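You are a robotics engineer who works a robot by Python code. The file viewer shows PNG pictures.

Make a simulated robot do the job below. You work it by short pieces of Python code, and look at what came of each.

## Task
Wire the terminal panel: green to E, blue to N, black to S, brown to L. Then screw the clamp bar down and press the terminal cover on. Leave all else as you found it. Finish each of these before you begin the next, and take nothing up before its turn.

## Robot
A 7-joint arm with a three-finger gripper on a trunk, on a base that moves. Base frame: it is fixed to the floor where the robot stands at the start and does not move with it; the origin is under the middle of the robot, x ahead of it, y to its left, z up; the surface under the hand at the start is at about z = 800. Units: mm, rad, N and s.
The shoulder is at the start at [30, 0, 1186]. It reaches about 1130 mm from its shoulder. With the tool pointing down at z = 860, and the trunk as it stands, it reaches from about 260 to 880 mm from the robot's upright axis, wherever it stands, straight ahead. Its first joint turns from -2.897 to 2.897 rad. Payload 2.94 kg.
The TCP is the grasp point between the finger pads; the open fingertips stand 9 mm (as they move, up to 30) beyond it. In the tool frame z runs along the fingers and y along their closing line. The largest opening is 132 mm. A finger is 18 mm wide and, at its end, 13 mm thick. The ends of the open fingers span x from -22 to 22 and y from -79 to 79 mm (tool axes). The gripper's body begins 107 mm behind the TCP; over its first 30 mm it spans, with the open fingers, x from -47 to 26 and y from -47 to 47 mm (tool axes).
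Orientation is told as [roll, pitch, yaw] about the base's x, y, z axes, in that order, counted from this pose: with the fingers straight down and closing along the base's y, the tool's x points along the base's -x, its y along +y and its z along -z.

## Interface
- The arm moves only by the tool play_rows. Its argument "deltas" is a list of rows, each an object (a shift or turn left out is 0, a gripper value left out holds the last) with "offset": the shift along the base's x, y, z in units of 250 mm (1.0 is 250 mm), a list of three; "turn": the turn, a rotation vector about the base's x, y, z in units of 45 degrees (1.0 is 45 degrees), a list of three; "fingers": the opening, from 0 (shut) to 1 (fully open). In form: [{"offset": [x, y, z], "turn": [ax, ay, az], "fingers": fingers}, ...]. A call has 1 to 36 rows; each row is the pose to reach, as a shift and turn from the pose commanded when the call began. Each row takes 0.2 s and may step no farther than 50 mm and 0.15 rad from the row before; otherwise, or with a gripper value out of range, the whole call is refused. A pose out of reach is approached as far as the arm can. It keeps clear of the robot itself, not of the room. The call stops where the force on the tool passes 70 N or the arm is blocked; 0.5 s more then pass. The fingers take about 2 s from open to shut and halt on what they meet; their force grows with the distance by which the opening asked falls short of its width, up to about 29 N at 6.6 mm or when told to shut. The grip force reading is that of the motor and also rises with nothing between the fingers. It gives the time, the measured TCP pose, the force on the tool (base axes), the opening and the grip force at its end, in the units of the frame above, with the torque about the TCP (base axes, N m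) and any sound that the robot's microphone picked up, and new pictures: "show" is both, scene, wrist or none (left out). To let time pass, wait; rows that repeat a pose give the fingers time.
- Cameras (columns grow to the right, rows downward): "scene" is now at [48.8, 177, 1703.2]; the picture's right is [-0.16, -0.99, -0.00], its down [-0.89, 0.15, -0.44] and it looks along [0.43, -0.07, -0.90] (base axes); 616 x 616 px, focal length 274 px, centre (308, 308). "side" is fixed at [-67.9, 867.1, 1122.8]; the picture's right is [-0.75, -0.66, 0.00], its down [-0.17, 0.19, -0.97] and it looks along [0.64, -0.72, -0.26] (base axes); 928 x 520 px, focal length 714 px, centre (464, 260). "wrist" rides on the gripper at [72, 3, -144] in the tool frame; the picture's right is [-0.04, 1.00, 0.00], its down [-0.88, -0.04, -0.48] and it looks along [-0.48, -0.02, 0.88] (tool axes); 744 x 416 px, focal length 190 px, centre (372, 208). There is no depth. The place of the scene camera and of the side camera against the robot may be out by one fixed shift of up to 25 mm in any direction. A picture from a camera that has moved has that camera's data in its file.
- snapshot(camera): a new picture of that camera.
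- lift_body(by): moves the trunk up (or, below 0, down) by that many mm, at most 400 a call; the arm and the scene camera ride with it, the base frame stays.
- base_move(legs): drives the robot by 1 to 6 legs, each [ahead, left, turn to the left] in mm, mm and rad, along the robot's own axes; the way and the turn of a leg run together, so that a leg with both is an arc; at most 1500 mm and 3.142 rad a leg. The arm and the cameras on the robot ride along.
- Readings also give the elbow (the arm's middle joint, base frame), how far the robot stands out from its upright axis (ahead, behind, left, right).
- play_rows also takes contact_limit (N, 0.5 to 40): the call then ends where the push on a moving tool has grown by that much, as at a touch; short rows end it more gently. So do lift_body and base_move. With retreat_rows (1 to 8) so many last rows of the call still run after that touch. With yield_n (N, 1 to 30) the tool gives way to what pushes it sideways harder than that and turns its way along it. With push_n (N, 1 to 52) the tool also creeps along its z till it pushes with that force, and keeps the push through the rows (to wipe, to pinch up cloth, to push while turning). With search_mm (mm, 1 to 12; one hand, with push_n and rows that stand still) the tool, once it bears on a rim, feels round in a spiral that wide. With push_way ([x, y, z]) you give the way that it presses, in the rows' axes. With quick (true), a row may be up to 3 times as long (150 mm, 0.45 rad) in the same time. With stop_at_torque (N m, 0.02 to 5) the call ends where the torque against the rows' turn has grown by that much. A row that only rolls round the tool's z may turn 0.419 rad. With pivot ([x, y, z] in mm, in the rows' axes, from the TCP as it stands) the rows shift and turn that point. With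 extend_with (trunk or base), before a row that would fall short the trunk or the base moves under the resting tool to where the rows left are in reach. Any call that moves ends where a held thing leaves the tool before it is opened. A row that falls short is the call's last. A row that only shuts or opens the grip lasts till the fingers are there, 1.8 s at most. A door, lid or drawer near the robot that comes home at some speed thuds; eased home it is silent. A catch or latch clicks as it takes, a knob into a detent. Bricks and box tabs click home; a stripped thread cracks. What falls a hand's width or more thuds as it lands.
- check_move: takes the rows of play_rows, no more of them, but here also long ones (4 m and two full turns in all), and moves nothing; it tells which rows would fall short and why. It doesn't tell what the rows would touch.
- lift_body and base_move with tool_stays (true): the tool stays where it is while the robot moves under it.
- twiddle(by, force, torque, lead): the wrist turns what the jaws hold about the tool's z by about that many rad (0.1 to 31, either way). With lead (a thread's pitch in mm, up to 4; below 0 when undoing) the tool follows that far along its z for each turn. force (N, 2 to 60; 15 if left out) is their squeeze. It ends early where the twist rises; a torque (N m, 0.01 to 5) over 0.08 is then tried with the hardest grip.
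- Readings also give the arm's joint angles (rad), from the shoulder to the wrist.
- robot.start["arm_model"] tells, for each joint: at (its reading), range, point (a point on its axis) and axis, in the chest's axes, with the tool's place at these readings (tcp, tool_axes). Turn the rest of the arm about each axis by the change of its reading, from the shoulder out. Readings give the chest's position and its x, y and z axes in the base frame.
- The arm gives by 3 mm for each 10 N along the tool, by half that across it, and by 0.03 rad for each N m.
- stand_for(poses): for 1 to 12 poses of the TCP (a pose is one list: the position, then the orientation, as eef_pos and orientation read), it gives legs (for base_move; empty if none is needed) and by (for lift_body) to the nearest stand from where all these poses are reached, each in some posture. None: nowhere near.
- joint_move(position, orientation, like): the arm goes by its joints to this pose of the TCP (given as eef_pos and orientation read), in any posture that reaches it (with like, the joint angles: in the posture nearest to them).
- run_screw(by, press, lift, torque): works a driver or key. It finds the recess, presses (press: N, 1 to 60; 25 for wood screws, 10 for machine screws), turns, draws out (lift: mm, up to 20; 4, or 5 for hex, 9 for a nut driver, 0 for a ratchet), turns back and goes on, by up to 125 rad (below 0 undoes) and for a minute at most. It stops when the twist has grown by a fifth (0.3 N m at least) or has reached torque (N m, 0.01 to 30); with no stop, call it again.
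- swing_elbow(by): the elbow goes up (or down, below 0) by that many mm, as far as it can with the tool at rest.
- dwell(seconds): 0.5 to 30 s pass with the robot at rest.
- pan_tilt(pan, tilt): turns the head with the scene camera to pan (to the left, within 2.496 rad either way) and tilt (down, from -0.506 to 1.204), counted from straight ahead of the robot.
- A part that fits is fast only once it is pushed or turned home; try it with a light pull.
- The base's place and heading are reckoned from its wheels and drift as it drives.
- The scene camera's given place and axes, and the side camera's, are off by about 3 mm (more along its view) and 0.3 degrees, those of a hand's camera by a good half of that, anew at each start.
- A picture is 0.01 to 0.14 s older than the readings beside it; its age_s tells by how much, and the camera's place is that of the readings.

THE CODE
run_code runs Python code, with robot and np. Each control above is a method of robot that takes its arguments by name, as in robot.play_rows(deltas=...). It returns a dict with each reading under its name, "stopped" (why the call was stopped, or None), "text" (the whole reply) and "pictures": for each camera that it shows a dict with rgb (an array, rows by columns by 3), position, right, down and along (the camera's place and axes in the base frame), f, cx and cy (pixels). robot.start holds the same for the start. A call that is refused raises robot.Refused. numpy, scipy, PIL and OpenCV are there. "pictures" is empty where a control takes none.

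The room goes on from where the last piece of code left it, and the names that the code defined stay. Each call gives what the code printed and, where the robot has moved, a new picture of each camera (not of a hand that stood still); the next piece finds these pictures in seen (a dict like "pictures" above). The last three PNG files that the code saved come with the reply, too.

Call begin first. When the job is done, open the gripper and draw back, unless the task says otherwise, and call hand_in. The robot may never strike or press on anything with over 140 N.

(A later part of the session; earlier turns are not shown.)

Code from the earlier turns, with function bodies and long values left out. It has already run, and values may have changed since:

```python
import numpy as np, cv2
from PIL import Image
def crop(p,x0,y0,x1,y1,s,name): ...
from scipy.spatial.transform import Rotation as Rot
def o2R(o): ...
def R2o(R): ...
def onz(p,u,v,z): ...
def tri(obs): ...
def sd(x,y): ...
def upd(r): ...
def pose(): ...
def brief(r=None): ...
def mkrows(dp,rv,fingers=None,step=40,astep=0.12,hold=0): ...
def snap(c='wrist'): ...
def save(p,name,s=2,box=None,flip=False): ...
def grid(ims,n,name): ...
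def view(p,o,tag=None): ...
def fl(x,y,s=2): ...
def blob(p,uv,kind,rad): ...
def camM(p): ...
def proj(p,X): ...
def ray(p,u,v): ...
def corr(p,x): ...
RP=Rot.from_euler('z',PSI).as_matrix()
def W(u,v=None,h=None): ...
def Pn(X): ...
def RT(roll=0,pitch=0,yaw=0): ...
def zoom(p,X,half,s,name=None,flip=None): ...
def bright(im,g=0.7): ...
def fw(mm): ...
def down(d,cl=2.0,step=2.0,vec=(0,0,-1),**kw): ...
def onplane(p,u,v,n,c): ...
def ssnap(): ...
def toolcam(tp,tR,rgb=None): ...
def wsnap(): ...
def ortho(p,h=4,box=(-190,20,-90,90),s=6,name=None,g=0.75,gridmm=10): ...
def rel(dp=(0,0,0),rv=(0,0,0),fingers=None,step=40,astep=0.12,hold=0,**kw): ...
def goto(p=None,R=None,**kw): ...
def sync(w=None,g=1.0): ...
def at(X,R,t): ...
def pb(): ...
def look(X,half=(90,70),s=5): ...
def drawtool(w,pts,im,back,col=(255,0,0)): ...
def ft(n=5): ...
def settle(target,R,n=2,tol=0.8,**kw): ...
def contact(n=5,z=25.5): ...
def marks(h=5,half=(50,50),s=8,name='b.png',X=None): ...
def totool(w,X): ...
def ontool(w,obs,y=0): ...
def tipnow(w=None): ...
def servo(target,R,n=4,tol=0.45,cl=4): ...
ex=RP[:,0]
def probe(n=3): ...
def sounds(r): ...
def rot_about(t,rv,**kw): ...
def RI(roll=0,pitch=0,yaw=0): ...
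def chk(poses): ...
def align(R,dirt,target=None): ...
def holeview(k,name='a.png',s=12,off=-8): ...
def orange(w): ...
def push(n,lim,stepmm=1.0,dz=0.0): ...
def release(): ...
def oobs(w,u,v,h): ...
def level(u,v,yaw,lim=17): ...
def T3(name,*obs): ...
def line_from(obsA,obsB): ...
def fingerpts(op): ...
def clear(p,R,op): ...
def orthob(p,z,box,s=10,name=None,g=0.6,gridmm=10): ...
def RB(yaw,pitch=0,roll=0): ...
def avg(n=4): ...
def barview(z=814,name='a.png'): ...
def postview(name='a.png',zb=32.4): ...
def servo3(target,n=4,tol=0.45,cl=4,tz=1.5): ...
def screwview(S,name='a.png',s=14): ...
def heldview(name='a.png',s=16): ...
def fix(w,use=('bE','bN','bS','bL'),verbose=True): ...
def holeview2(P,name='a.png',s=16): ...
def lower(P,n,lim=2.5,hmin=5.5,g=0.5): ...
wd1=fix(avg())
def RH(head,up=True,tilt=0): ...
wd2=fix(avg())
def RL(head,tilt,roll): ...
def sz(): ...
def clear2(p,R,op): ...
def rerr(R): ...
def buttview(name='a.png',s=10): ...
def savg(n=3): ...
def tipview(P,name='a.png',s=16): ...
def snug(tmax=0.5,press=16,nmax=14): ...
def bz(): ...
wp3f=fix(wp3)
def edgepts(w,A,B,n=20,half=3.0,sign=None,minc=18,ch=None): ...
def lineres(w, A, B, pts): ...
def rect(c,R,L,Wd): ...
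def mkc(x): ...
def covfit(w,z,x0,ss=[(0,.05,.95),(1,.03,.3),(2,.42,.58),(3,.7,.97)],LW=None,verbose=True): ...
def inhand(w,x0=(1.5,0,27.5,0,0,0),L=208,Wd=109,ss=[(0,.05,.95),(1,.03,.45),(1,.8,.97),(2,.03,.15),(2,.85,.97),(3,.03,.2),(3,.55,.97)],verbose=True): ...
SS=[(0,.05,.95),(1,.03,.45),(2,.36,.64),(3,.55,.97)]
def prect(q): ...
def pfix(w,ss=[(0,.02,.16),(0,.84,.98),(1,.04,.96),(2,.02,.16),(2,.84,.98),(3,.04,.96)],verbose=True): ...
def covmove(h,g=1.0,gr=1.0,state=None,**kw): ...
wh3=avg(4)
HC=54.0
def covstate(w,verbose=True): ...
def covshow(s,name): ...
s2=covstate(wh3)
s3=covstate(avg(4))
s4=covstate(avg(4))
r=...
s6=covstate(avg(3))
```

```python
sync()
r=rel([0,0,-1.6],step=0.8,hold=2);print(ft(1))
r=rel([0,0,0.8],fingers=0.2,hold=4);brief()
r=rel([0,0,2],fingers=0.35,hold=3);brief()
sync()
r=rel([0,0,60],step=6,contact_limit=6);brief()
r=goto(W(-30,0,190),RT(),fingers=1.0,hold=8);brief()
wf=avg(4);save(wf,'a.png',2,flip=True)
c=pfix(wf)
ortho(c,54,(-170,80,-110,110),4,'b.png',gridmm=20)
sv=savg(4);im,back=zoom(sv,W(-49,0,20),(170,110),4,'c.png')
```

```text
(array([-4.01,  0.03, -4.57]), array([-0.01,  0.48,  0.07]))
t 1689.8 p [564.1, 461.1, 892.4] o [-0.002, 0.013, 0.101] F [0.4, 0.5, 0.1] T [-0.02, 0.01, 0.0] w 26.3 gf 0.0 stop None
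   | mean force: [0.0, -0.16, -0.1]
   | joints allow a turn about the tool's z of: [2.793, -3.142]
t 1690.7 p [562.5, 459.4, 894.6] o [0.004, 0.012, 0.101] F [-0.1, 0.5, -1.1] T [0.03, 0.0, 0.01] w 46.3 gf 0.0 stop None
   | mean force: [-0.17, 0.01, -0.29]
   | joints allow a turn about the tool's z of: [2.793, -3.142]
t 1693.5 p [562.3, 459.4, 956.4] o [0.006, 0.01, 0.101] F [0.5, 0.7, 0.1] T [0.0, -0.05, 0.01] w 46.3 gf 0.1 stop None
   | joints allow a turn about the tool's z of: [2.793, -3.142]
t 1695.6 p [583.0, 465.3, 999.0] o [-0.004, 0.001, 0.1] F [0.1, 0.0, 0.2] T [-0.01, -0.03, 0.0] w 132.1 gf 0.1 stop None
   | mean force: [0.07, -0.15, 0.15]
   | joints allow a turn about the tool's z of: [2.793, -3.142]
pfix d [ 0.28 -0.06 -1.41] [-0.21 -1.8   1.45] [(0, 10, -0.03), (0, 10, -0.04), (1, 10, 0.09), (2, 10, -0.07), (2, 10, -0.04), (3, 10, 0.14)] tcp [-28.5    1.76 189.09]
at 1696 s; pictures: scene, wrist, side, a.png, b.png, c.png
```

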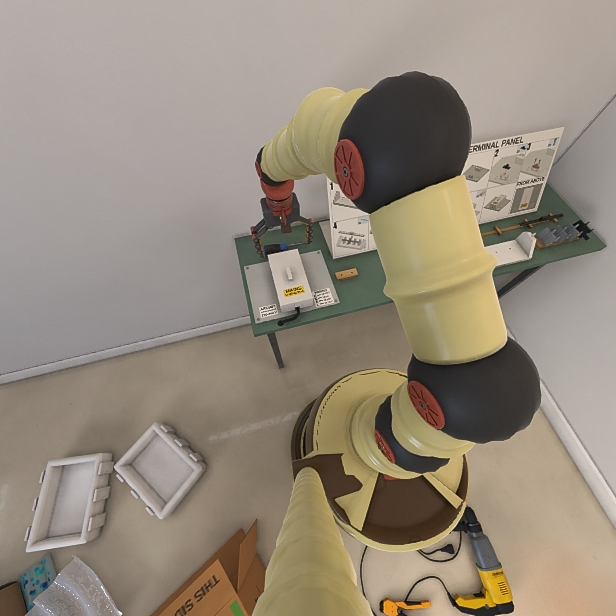

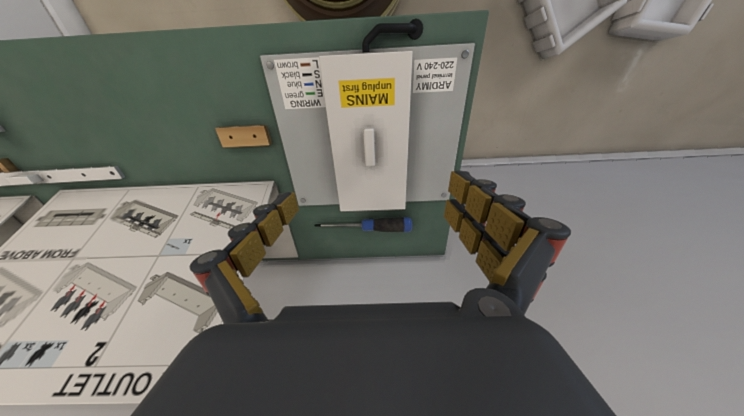

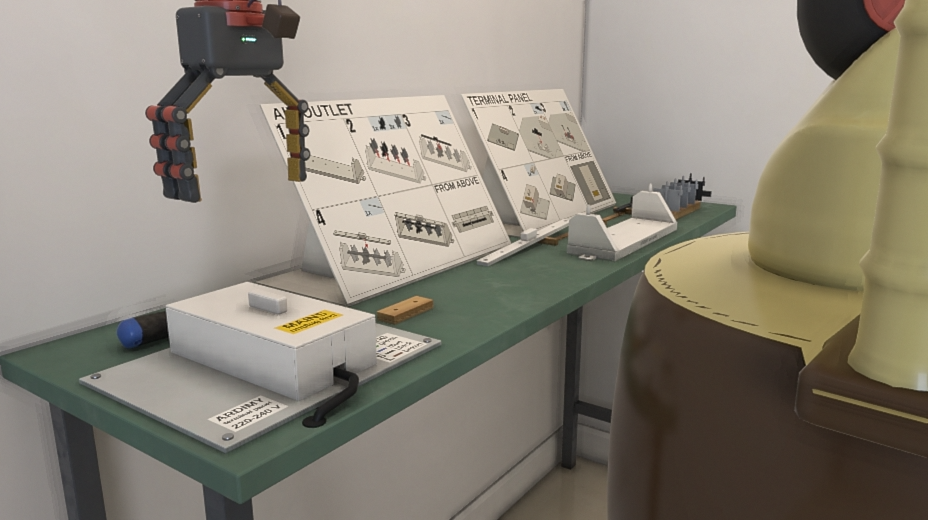

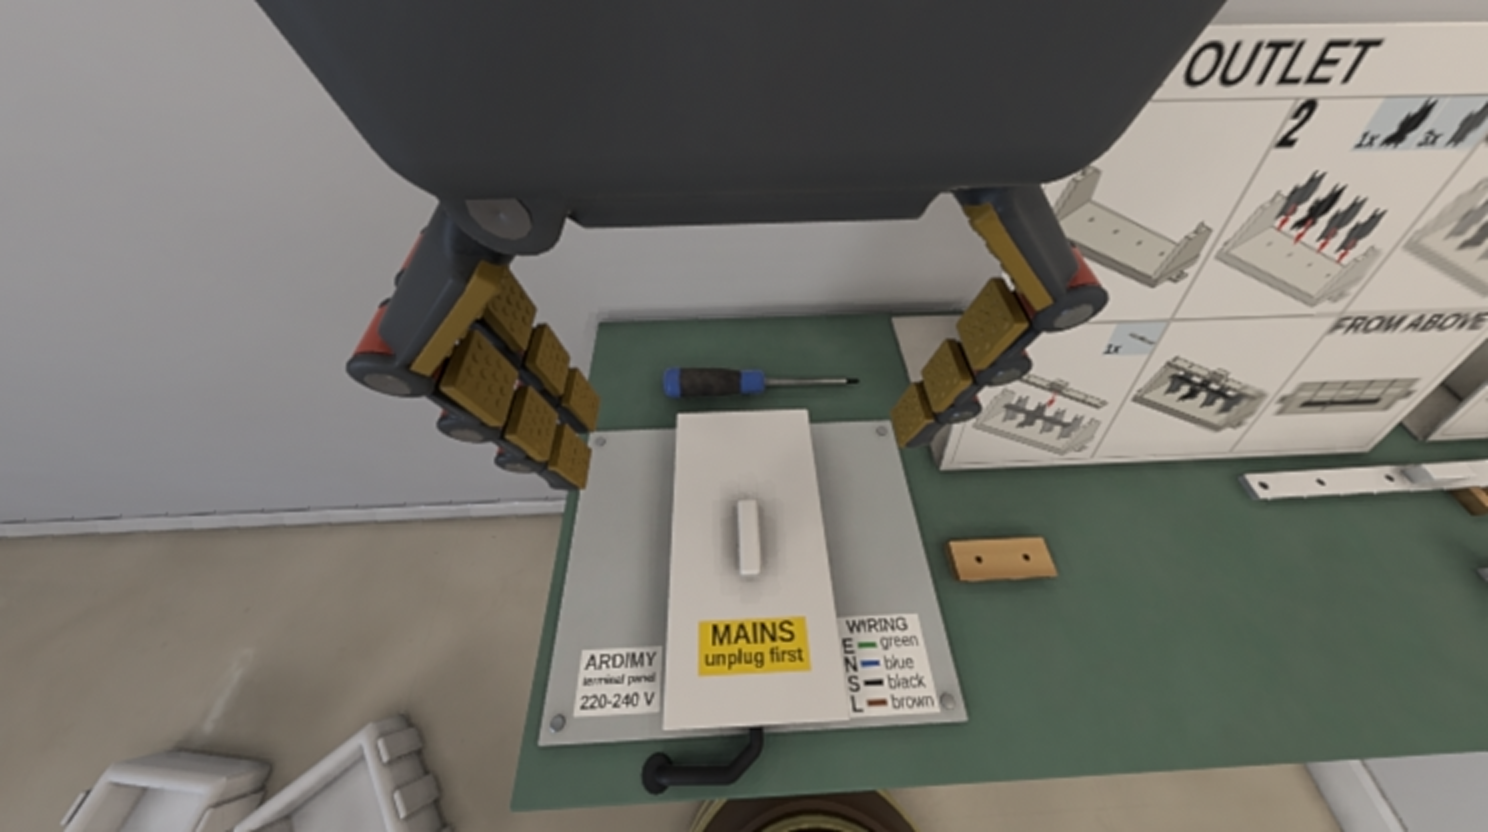

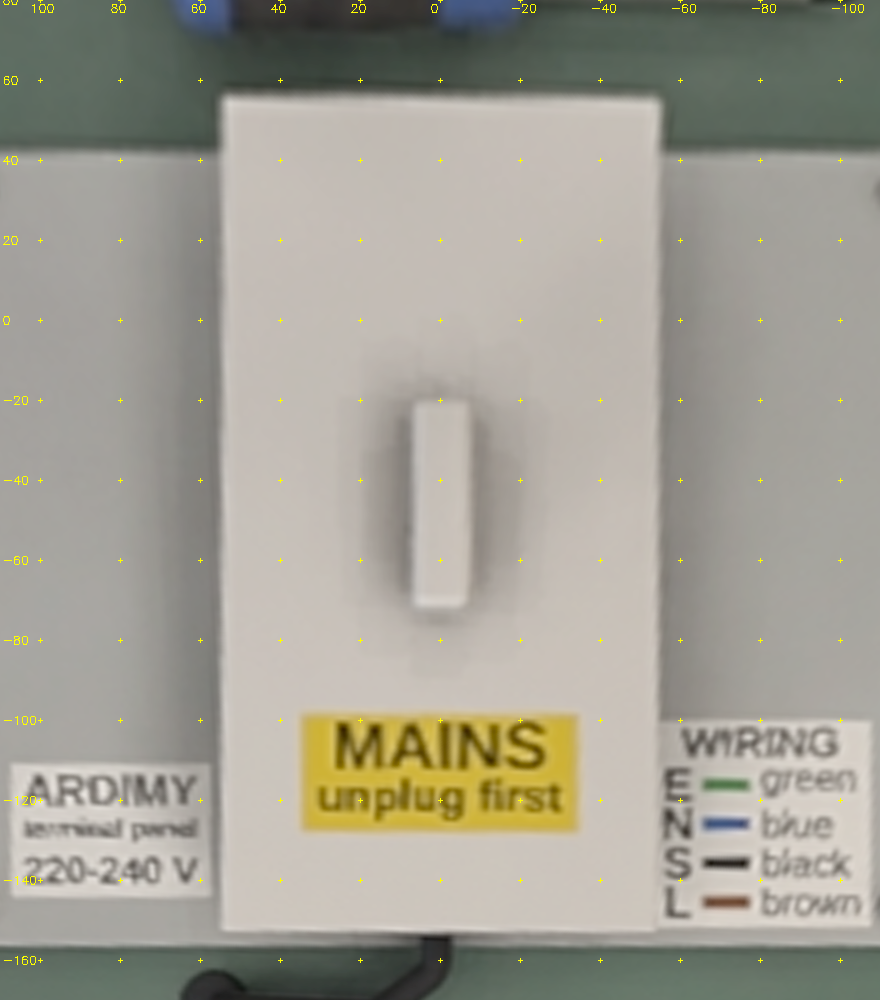

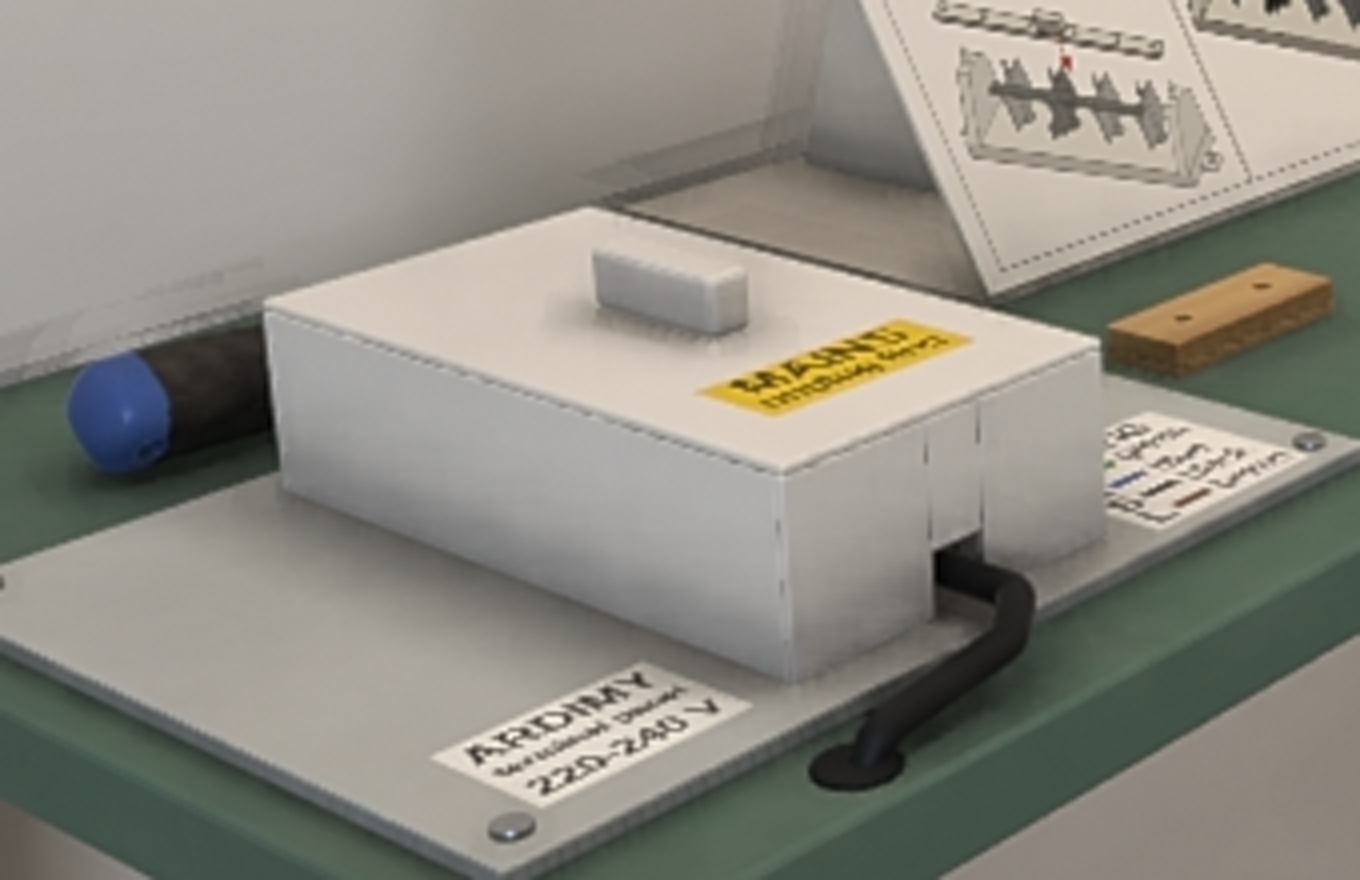

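```python
sync()
r=goto(W(-90,0,260),RT(),hold=2);brief()
s0=robot.start['pictures']['side']['rgb'];s1_=savg(3)['rgb']
im=np.vstack([s0[60:520,0:760],s1_[60:520,0:760]])
Image.fromarray(cv2.resize(im,None,fx=1.6,fy=1.6,interpolation=cv2.INTER_CUBIC)).save('a.png')
```

```text
t 1697.1 p [519.9, 456.0, 1066.8] o [0.0, 0.001, 0.108] F [-0.8, -0.6, 0.2] T [-0.01, 0.0, 0.0] w 132.1 gf 0.0 stop None
   | mean force: [-0.49, -0.28, 0.08]
   | joints allow a turn about the tool's z of: [2.793, -3.142]
at 1697 s; pictures: scene, wrist, side, a.png
```

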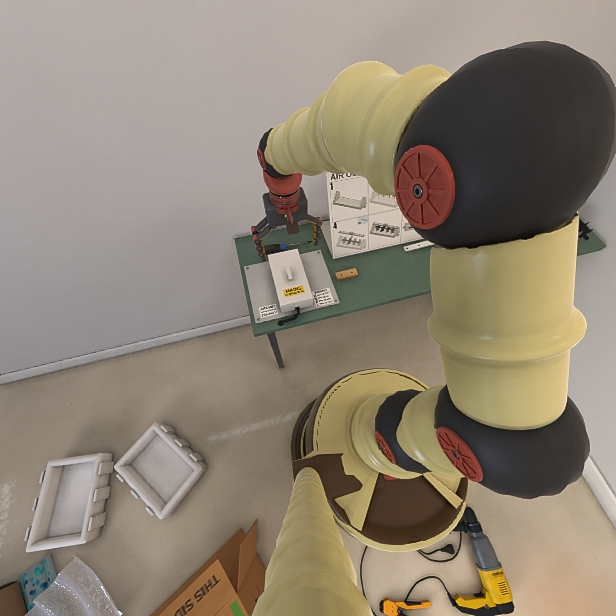

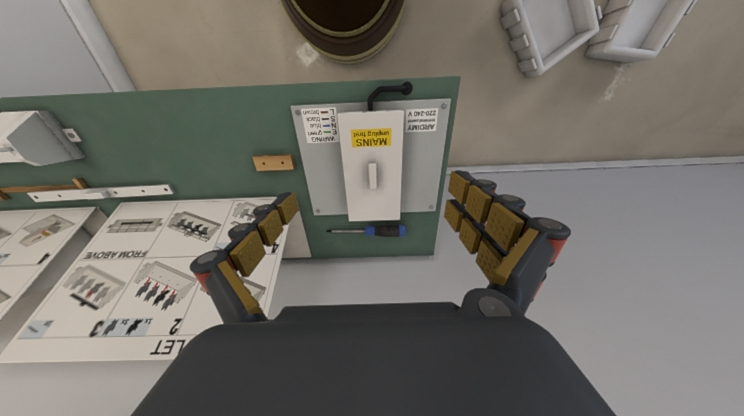

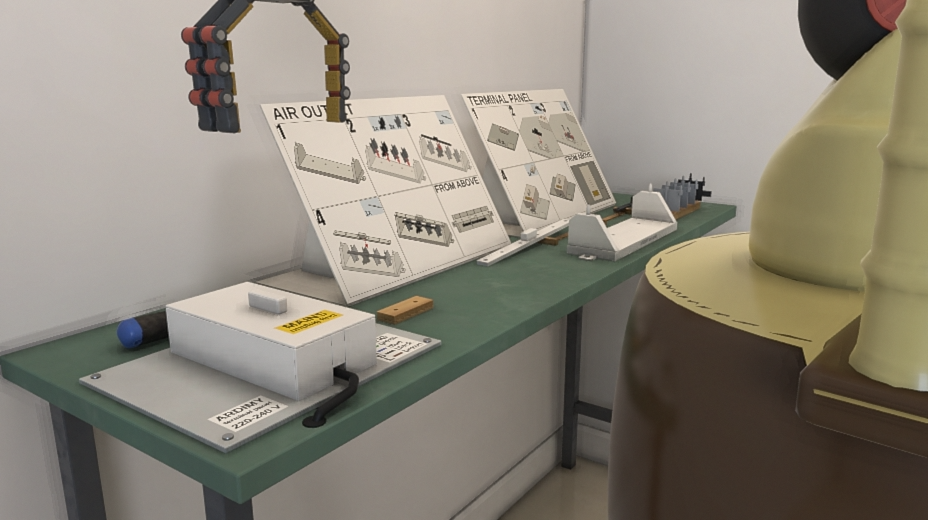

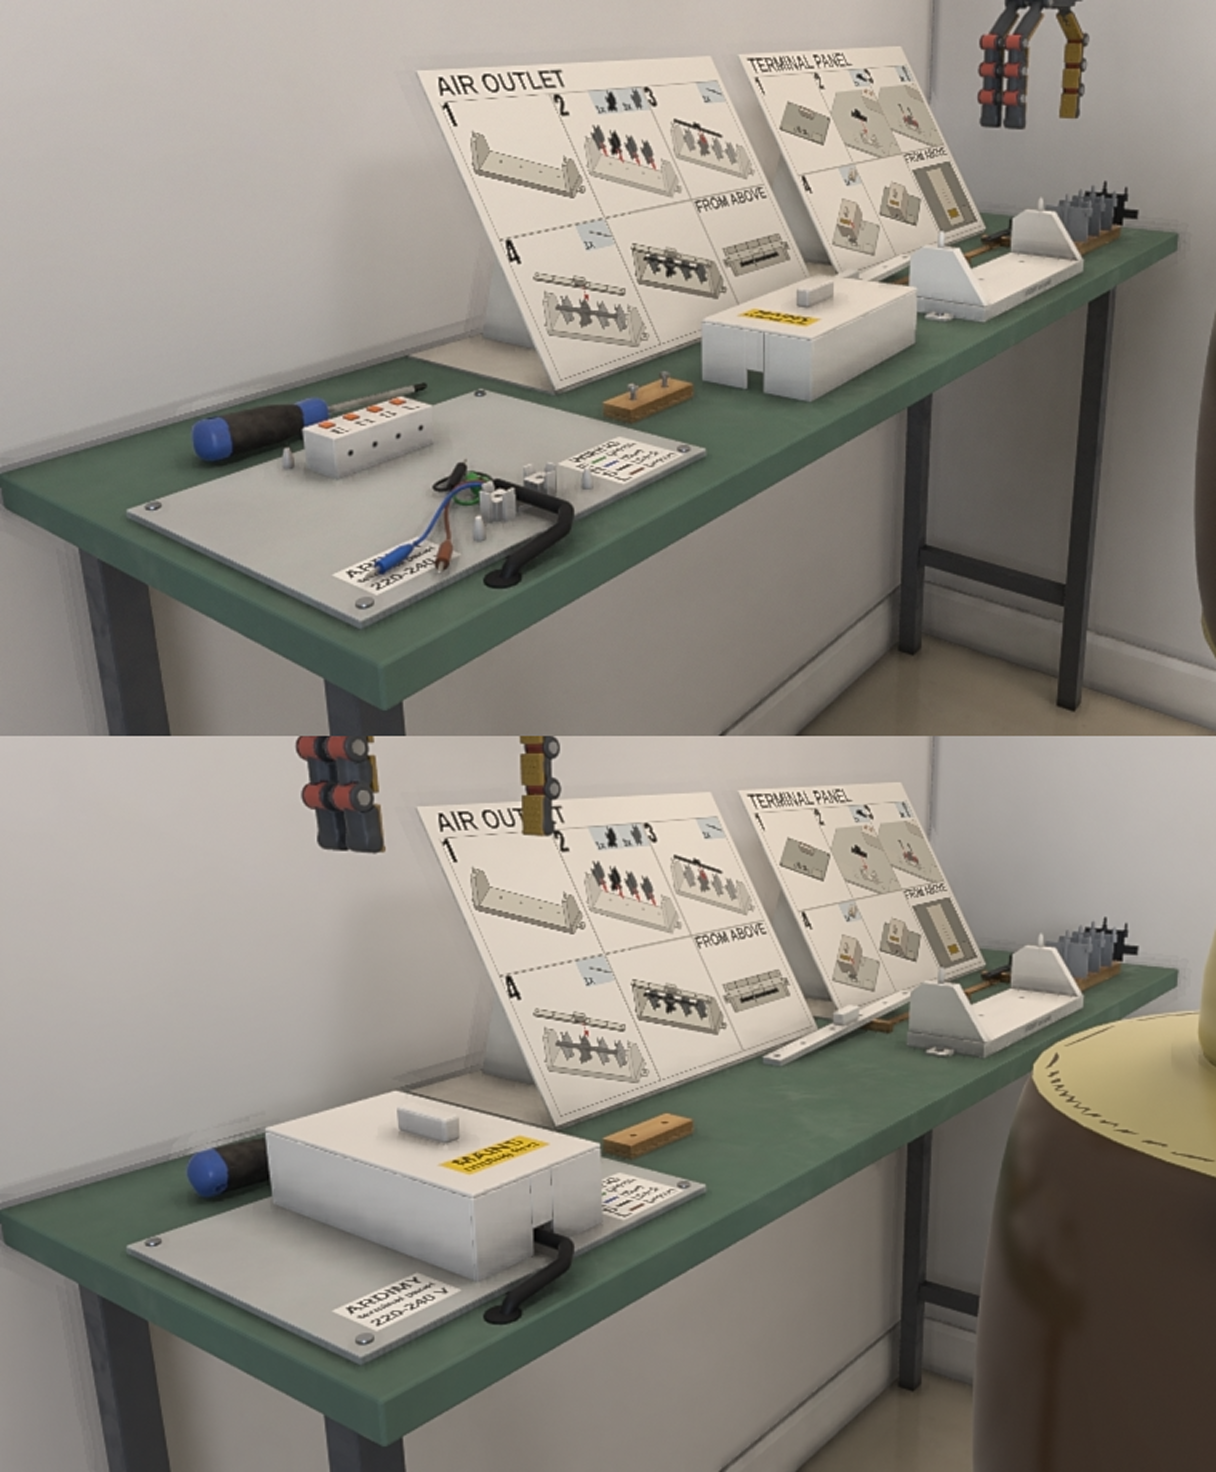

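```python
Xd=W(116,40,8)
names=[]
for k,v in list(globals().items()):
    if isinstance(v,dict) and 'tp' in v and isinstance(v.get('rgb'),np.ndarray):
        uv=proj(v,Xd);dd=np.linalg.norm(Xd-v['position'])
        if (Xd-v['position'])@v['along']>0 and 20<uv[0]<724 and 10<uv[1]<290: names.append((k,int(dd),np.round(Pn(v['tp'])).tolist()))
print(names)
sv=savg(4)
sv0=dict(sv);sv0['rgb']=robot.start['pictures']['side']['rgb']
a,_=zoom(sv0,W(116,60,8),(40,28),14);b,_=zoom(sv,W(116,60,8),(40,28),14)
Image.fromarray(bright(np.vstack([a,b]),0.7)).save('a.png')
```

```text
[('c', 393, [-29.0, 2.0, 189.0]), ('w', 245, [76.0, -1.0, 78.0]), ('wa', 334, [-89.0, -100.0, 70.0]), ('wtop', 301, [-25.0, -10.0, 71.0]), ('ws1', 387, [-22.0, -212.0, 82.0]), ('wd1', 255, [149.0, -9.0, 111.0]), ('wd2', 208, [114.0, 23.0, 64.0]), ('we1', 335, [-30.0, 149.0, 90.0]), ('we2', 321, [-58.0, 11.0, 80.0]), ('we3', 374, [-78.0, 151.0, 101.0]), ('wc1', 552, [-28.0, -390.0, 153.0]), ('wc2', 552, [-28.0, -390.0, 153.0]), ('wp1', 343, [-6.0, 1.0, 144.0]), ('wp2', 322, [-14.0, -0.0, 112.0]), ('wp2f', 322, [-14.0, 0.0, 112.0]), ('wp3', 245, [77.0, -1.0, 78.0]), ('wp3f', 245, [76.0, -1.0, 78.0]), ('wh2', 376, [-50.0, 0.0, 152.0]), ('wh3', 341, [-48.0, 0.0, 108.0]), ('wf', 394, [-29.0, 2.0, 190.0])]
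at 1697 s; pictures: a.png
```

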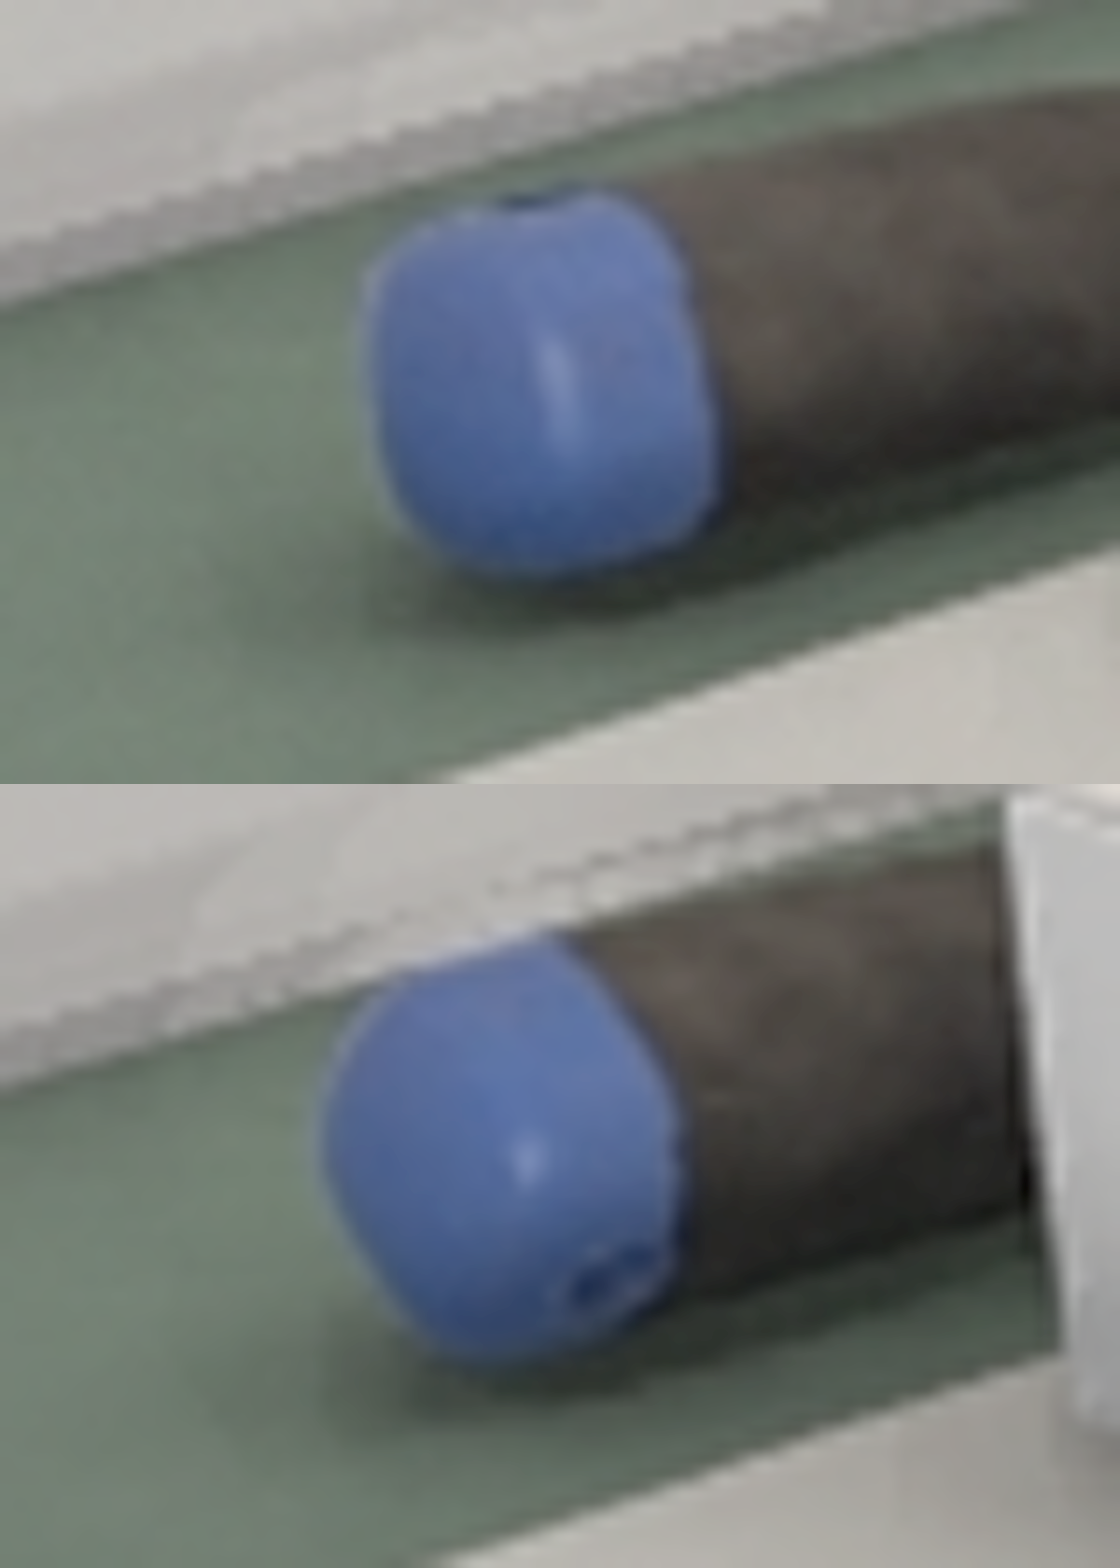

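```python
a=ortho(wd1,9,(80,160,-120,100),5,gridmm=20,g=0.55);b=ortho(wp3f,9,(80,160,-120,100),5,gridmm=20,g=0.55);c_=ortho(wd2,9,(80,160,-120,100),5,gridmm=20,g=0.55)
Image.fromarray(np.vstack([a,c_,b])).save('a.png')
chk([(W(122,25,100),RT()),(W(122,25,50),RT()),(W(95,25,50),RT())])
```

```text
every row is in reach
at 1697 s; pictures: scene, wrist, side, a.png
```

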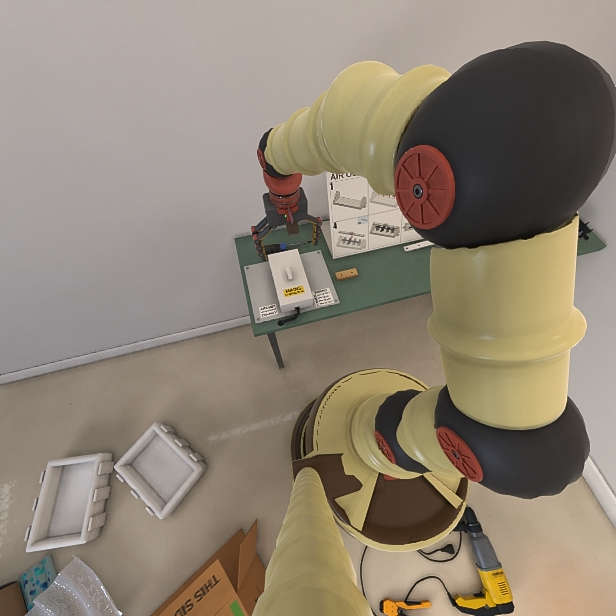

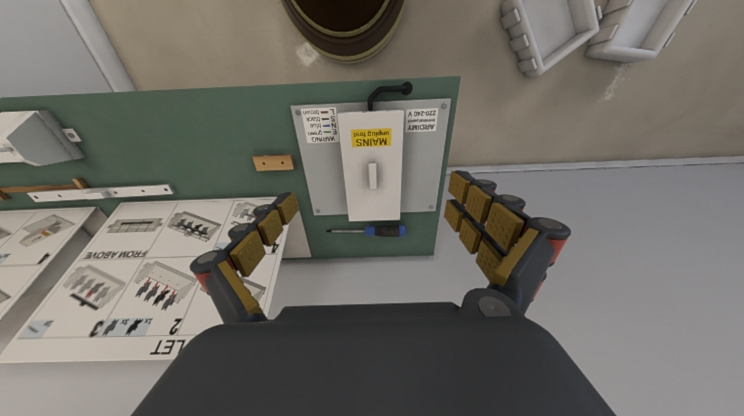

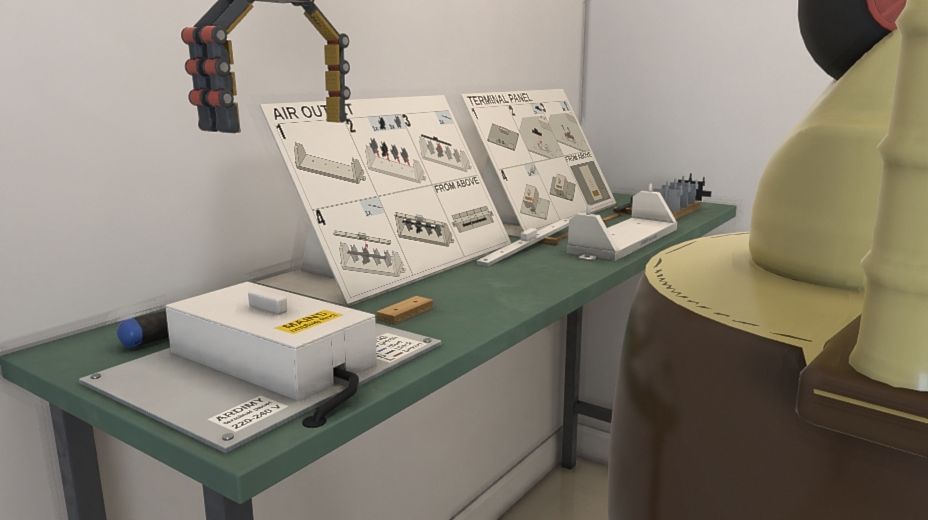

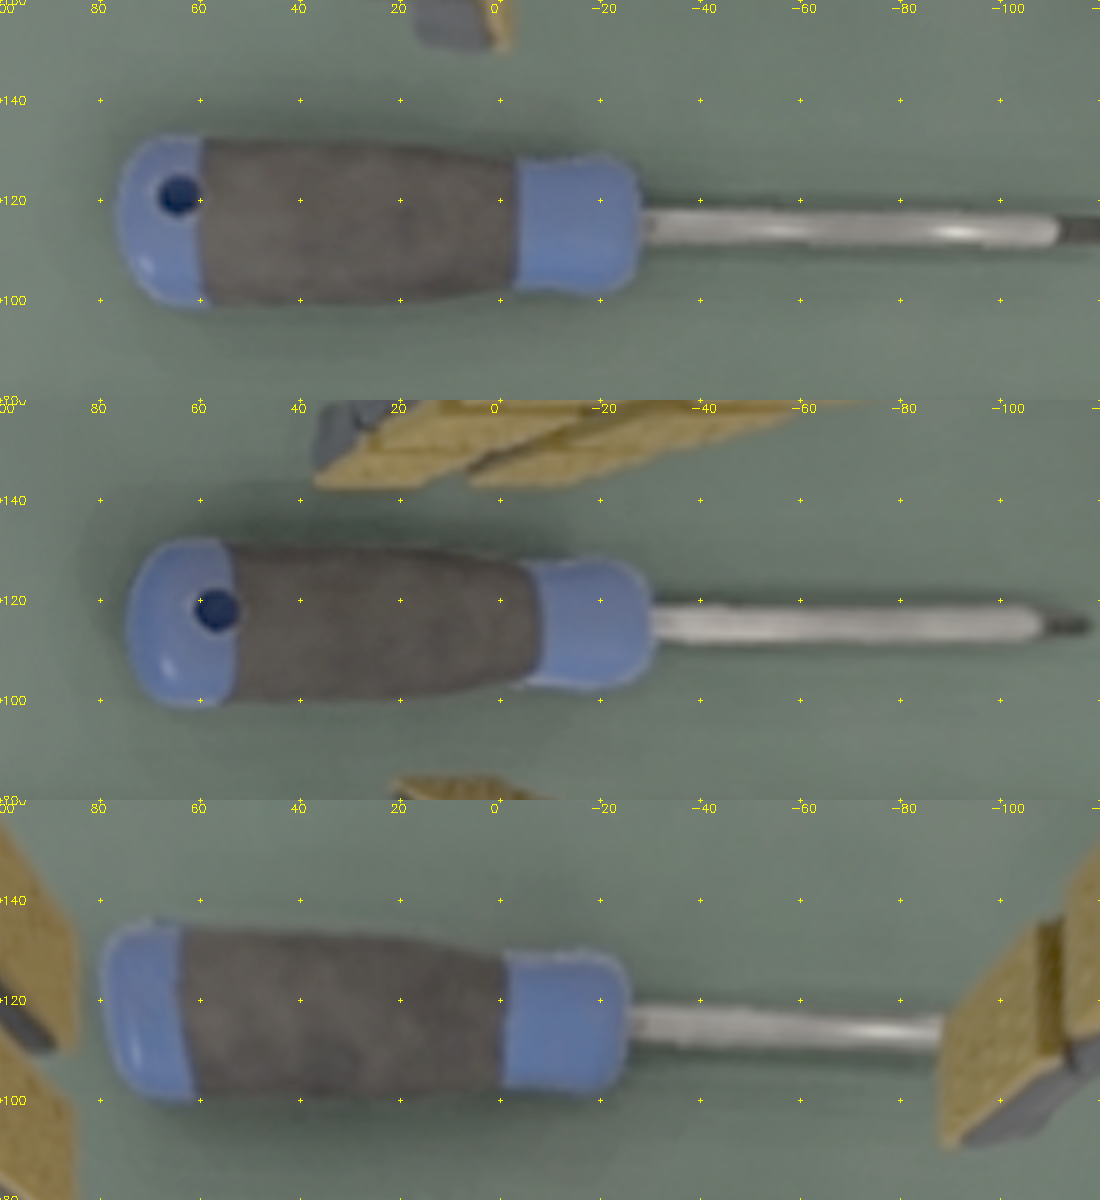

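```python
sync()
r=goto(W(123,28,130),RT(),fingers=0.05,hold=4)
sync()
r=settle(W(123,28,64),RT(),step=15,contact_limit=5);brief()
sync()
r=rel([0,0,-18],step=1.0,contact_limit=3.5);brief();print(Pn(pose()[0]),ft(2))
wr0=avg(3);save(wr0,'a.png',3,box=(172,40,572,330),flip=True)
sv=savg(2);zoom(sv,W(116,40,25),(70,50),8,'b.png');
```

```text
t 1704.5 p [730.8, 507.1, 871.8] o [-0.007, 0.003, 0.097] F [0.3, -0.5, -1.3] T [-0.01, -0.01, 0.01] w 6.1 gf 0.1 stop None
   | mean force: [0.05, -0.02, -0.06]
   | joints allow a turn about the tool's z of: [2.793, -3.142]
t 1707.9 p [730.3, 509.8, 860.9] o [-0.007, 0.004, 0.097] F [-0.6, -0.7, 0.4] T [0.04, 0.02, 0.0] w 6.1 gf 0.0 stop stopped in row 15: the force on the tool changed by as much as was asked; the commanded pose now lies on the row's line, as far along as the tool got
   | joints allow a turn about the tool's z of: [2.793, -3.142]
   | stopped in row 15: the force on the tool changed by as much as was asked; the commanded pose now lies on the row's line, as far along as the tool got
[122.31  30.94  52.4 ] (array([-0.2 , -0.07,  0.5 ]), array([ 0.03, -0.01,  0.  ]))
at 1709 s; pictures: scene, wrist, side, a.png, b.png
```

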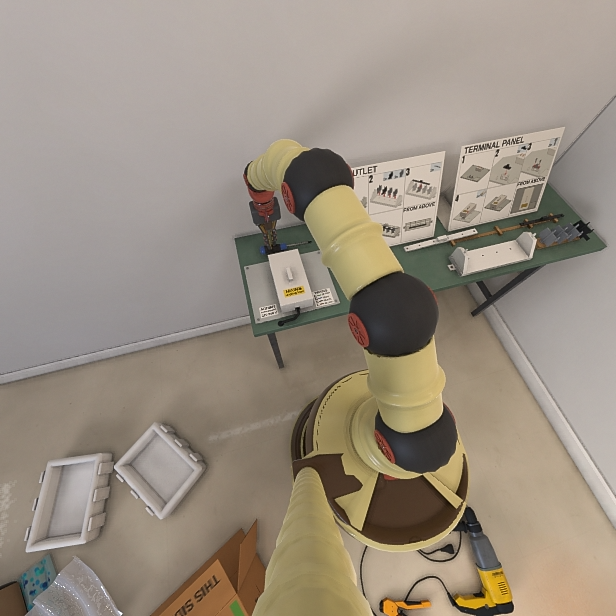

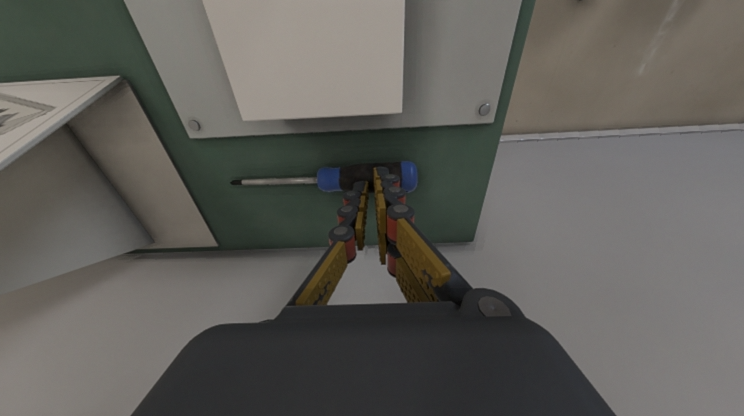

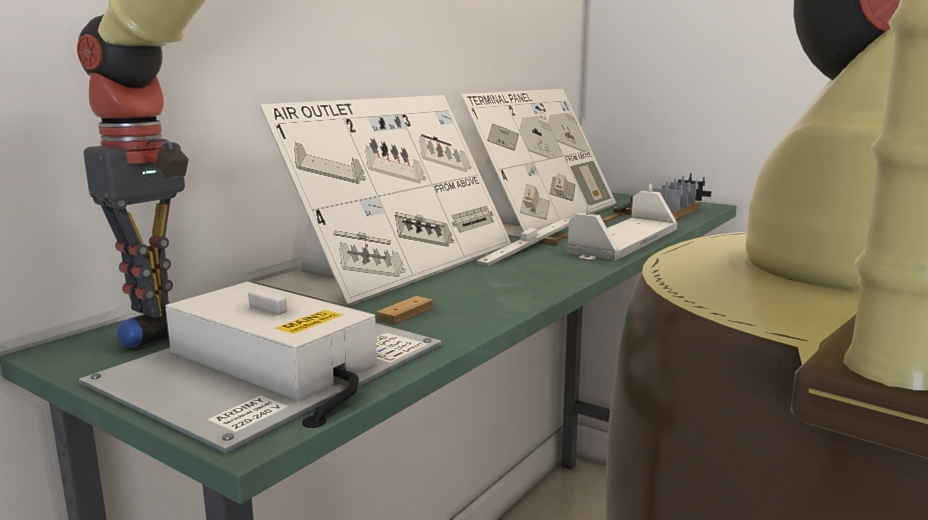

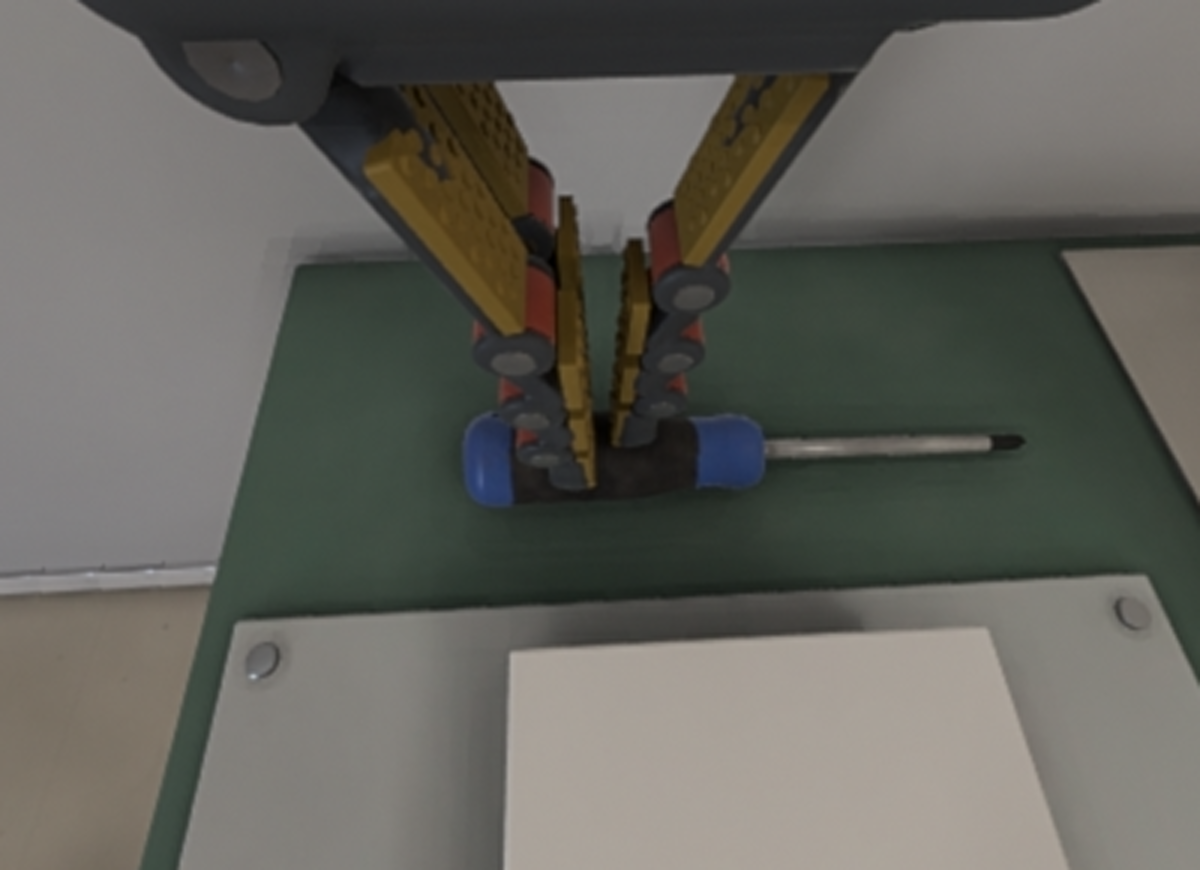

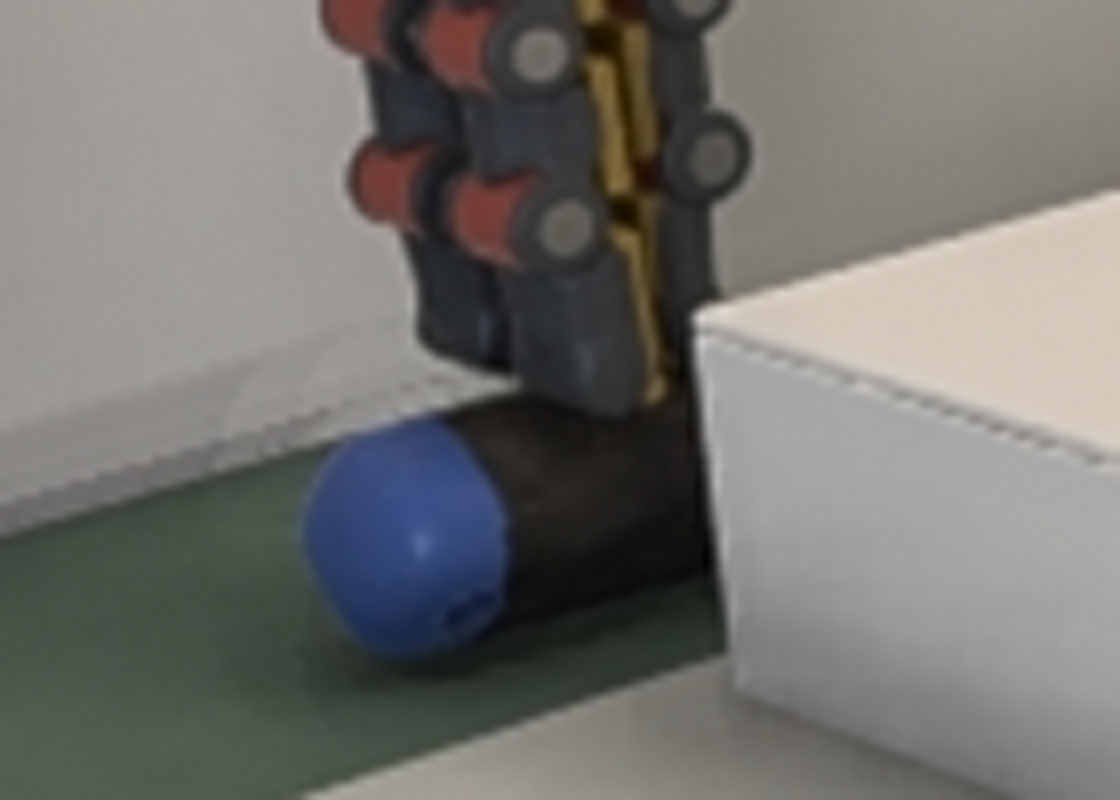

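```python
ims=[]
rel([0,0,-0.8],hold=2);print(ft(1)[0])
for i in range(4):
    r=rel(-6*ex,step=1.5,hold=1,contact_limit=15)
    Fm=ft(1)[0];print(i,Pn(pose()[0]),Fm,r['stopped'],sounds(r))
    sv=savg(2);ims.append(zoom(sv,W(112,60,15),(35,30),8)[0])
    if r['stopped']: break
    if Fm[2]<1.0 and i<3: rel([0,0,-0.6],hold=1)
while len(ims)<4: ims.append(ims[-1]*0)
Image.fromarray(bright(np.vstack([np.hstack(ims[:2]),np.hstack(ims[2:])]),0.7)).save('a.png')
```

```text
[-0.81  1.45  3.84]
0 [118.41  29.13  53.2 ] [0.25 0.89 4.35] None None
1 [110.75  30.93  51.3 ] [-0.76  0.28  2.68] None None
2 [103.28  29.69  51.4 ] [ 0.07  0.28 -0.45] None None
3 [98.47 29.78 50.2 ] [ 0.09 -0.09  0.51] None None
at 1718 s; pictures: scene, wrist, side, a.png
```

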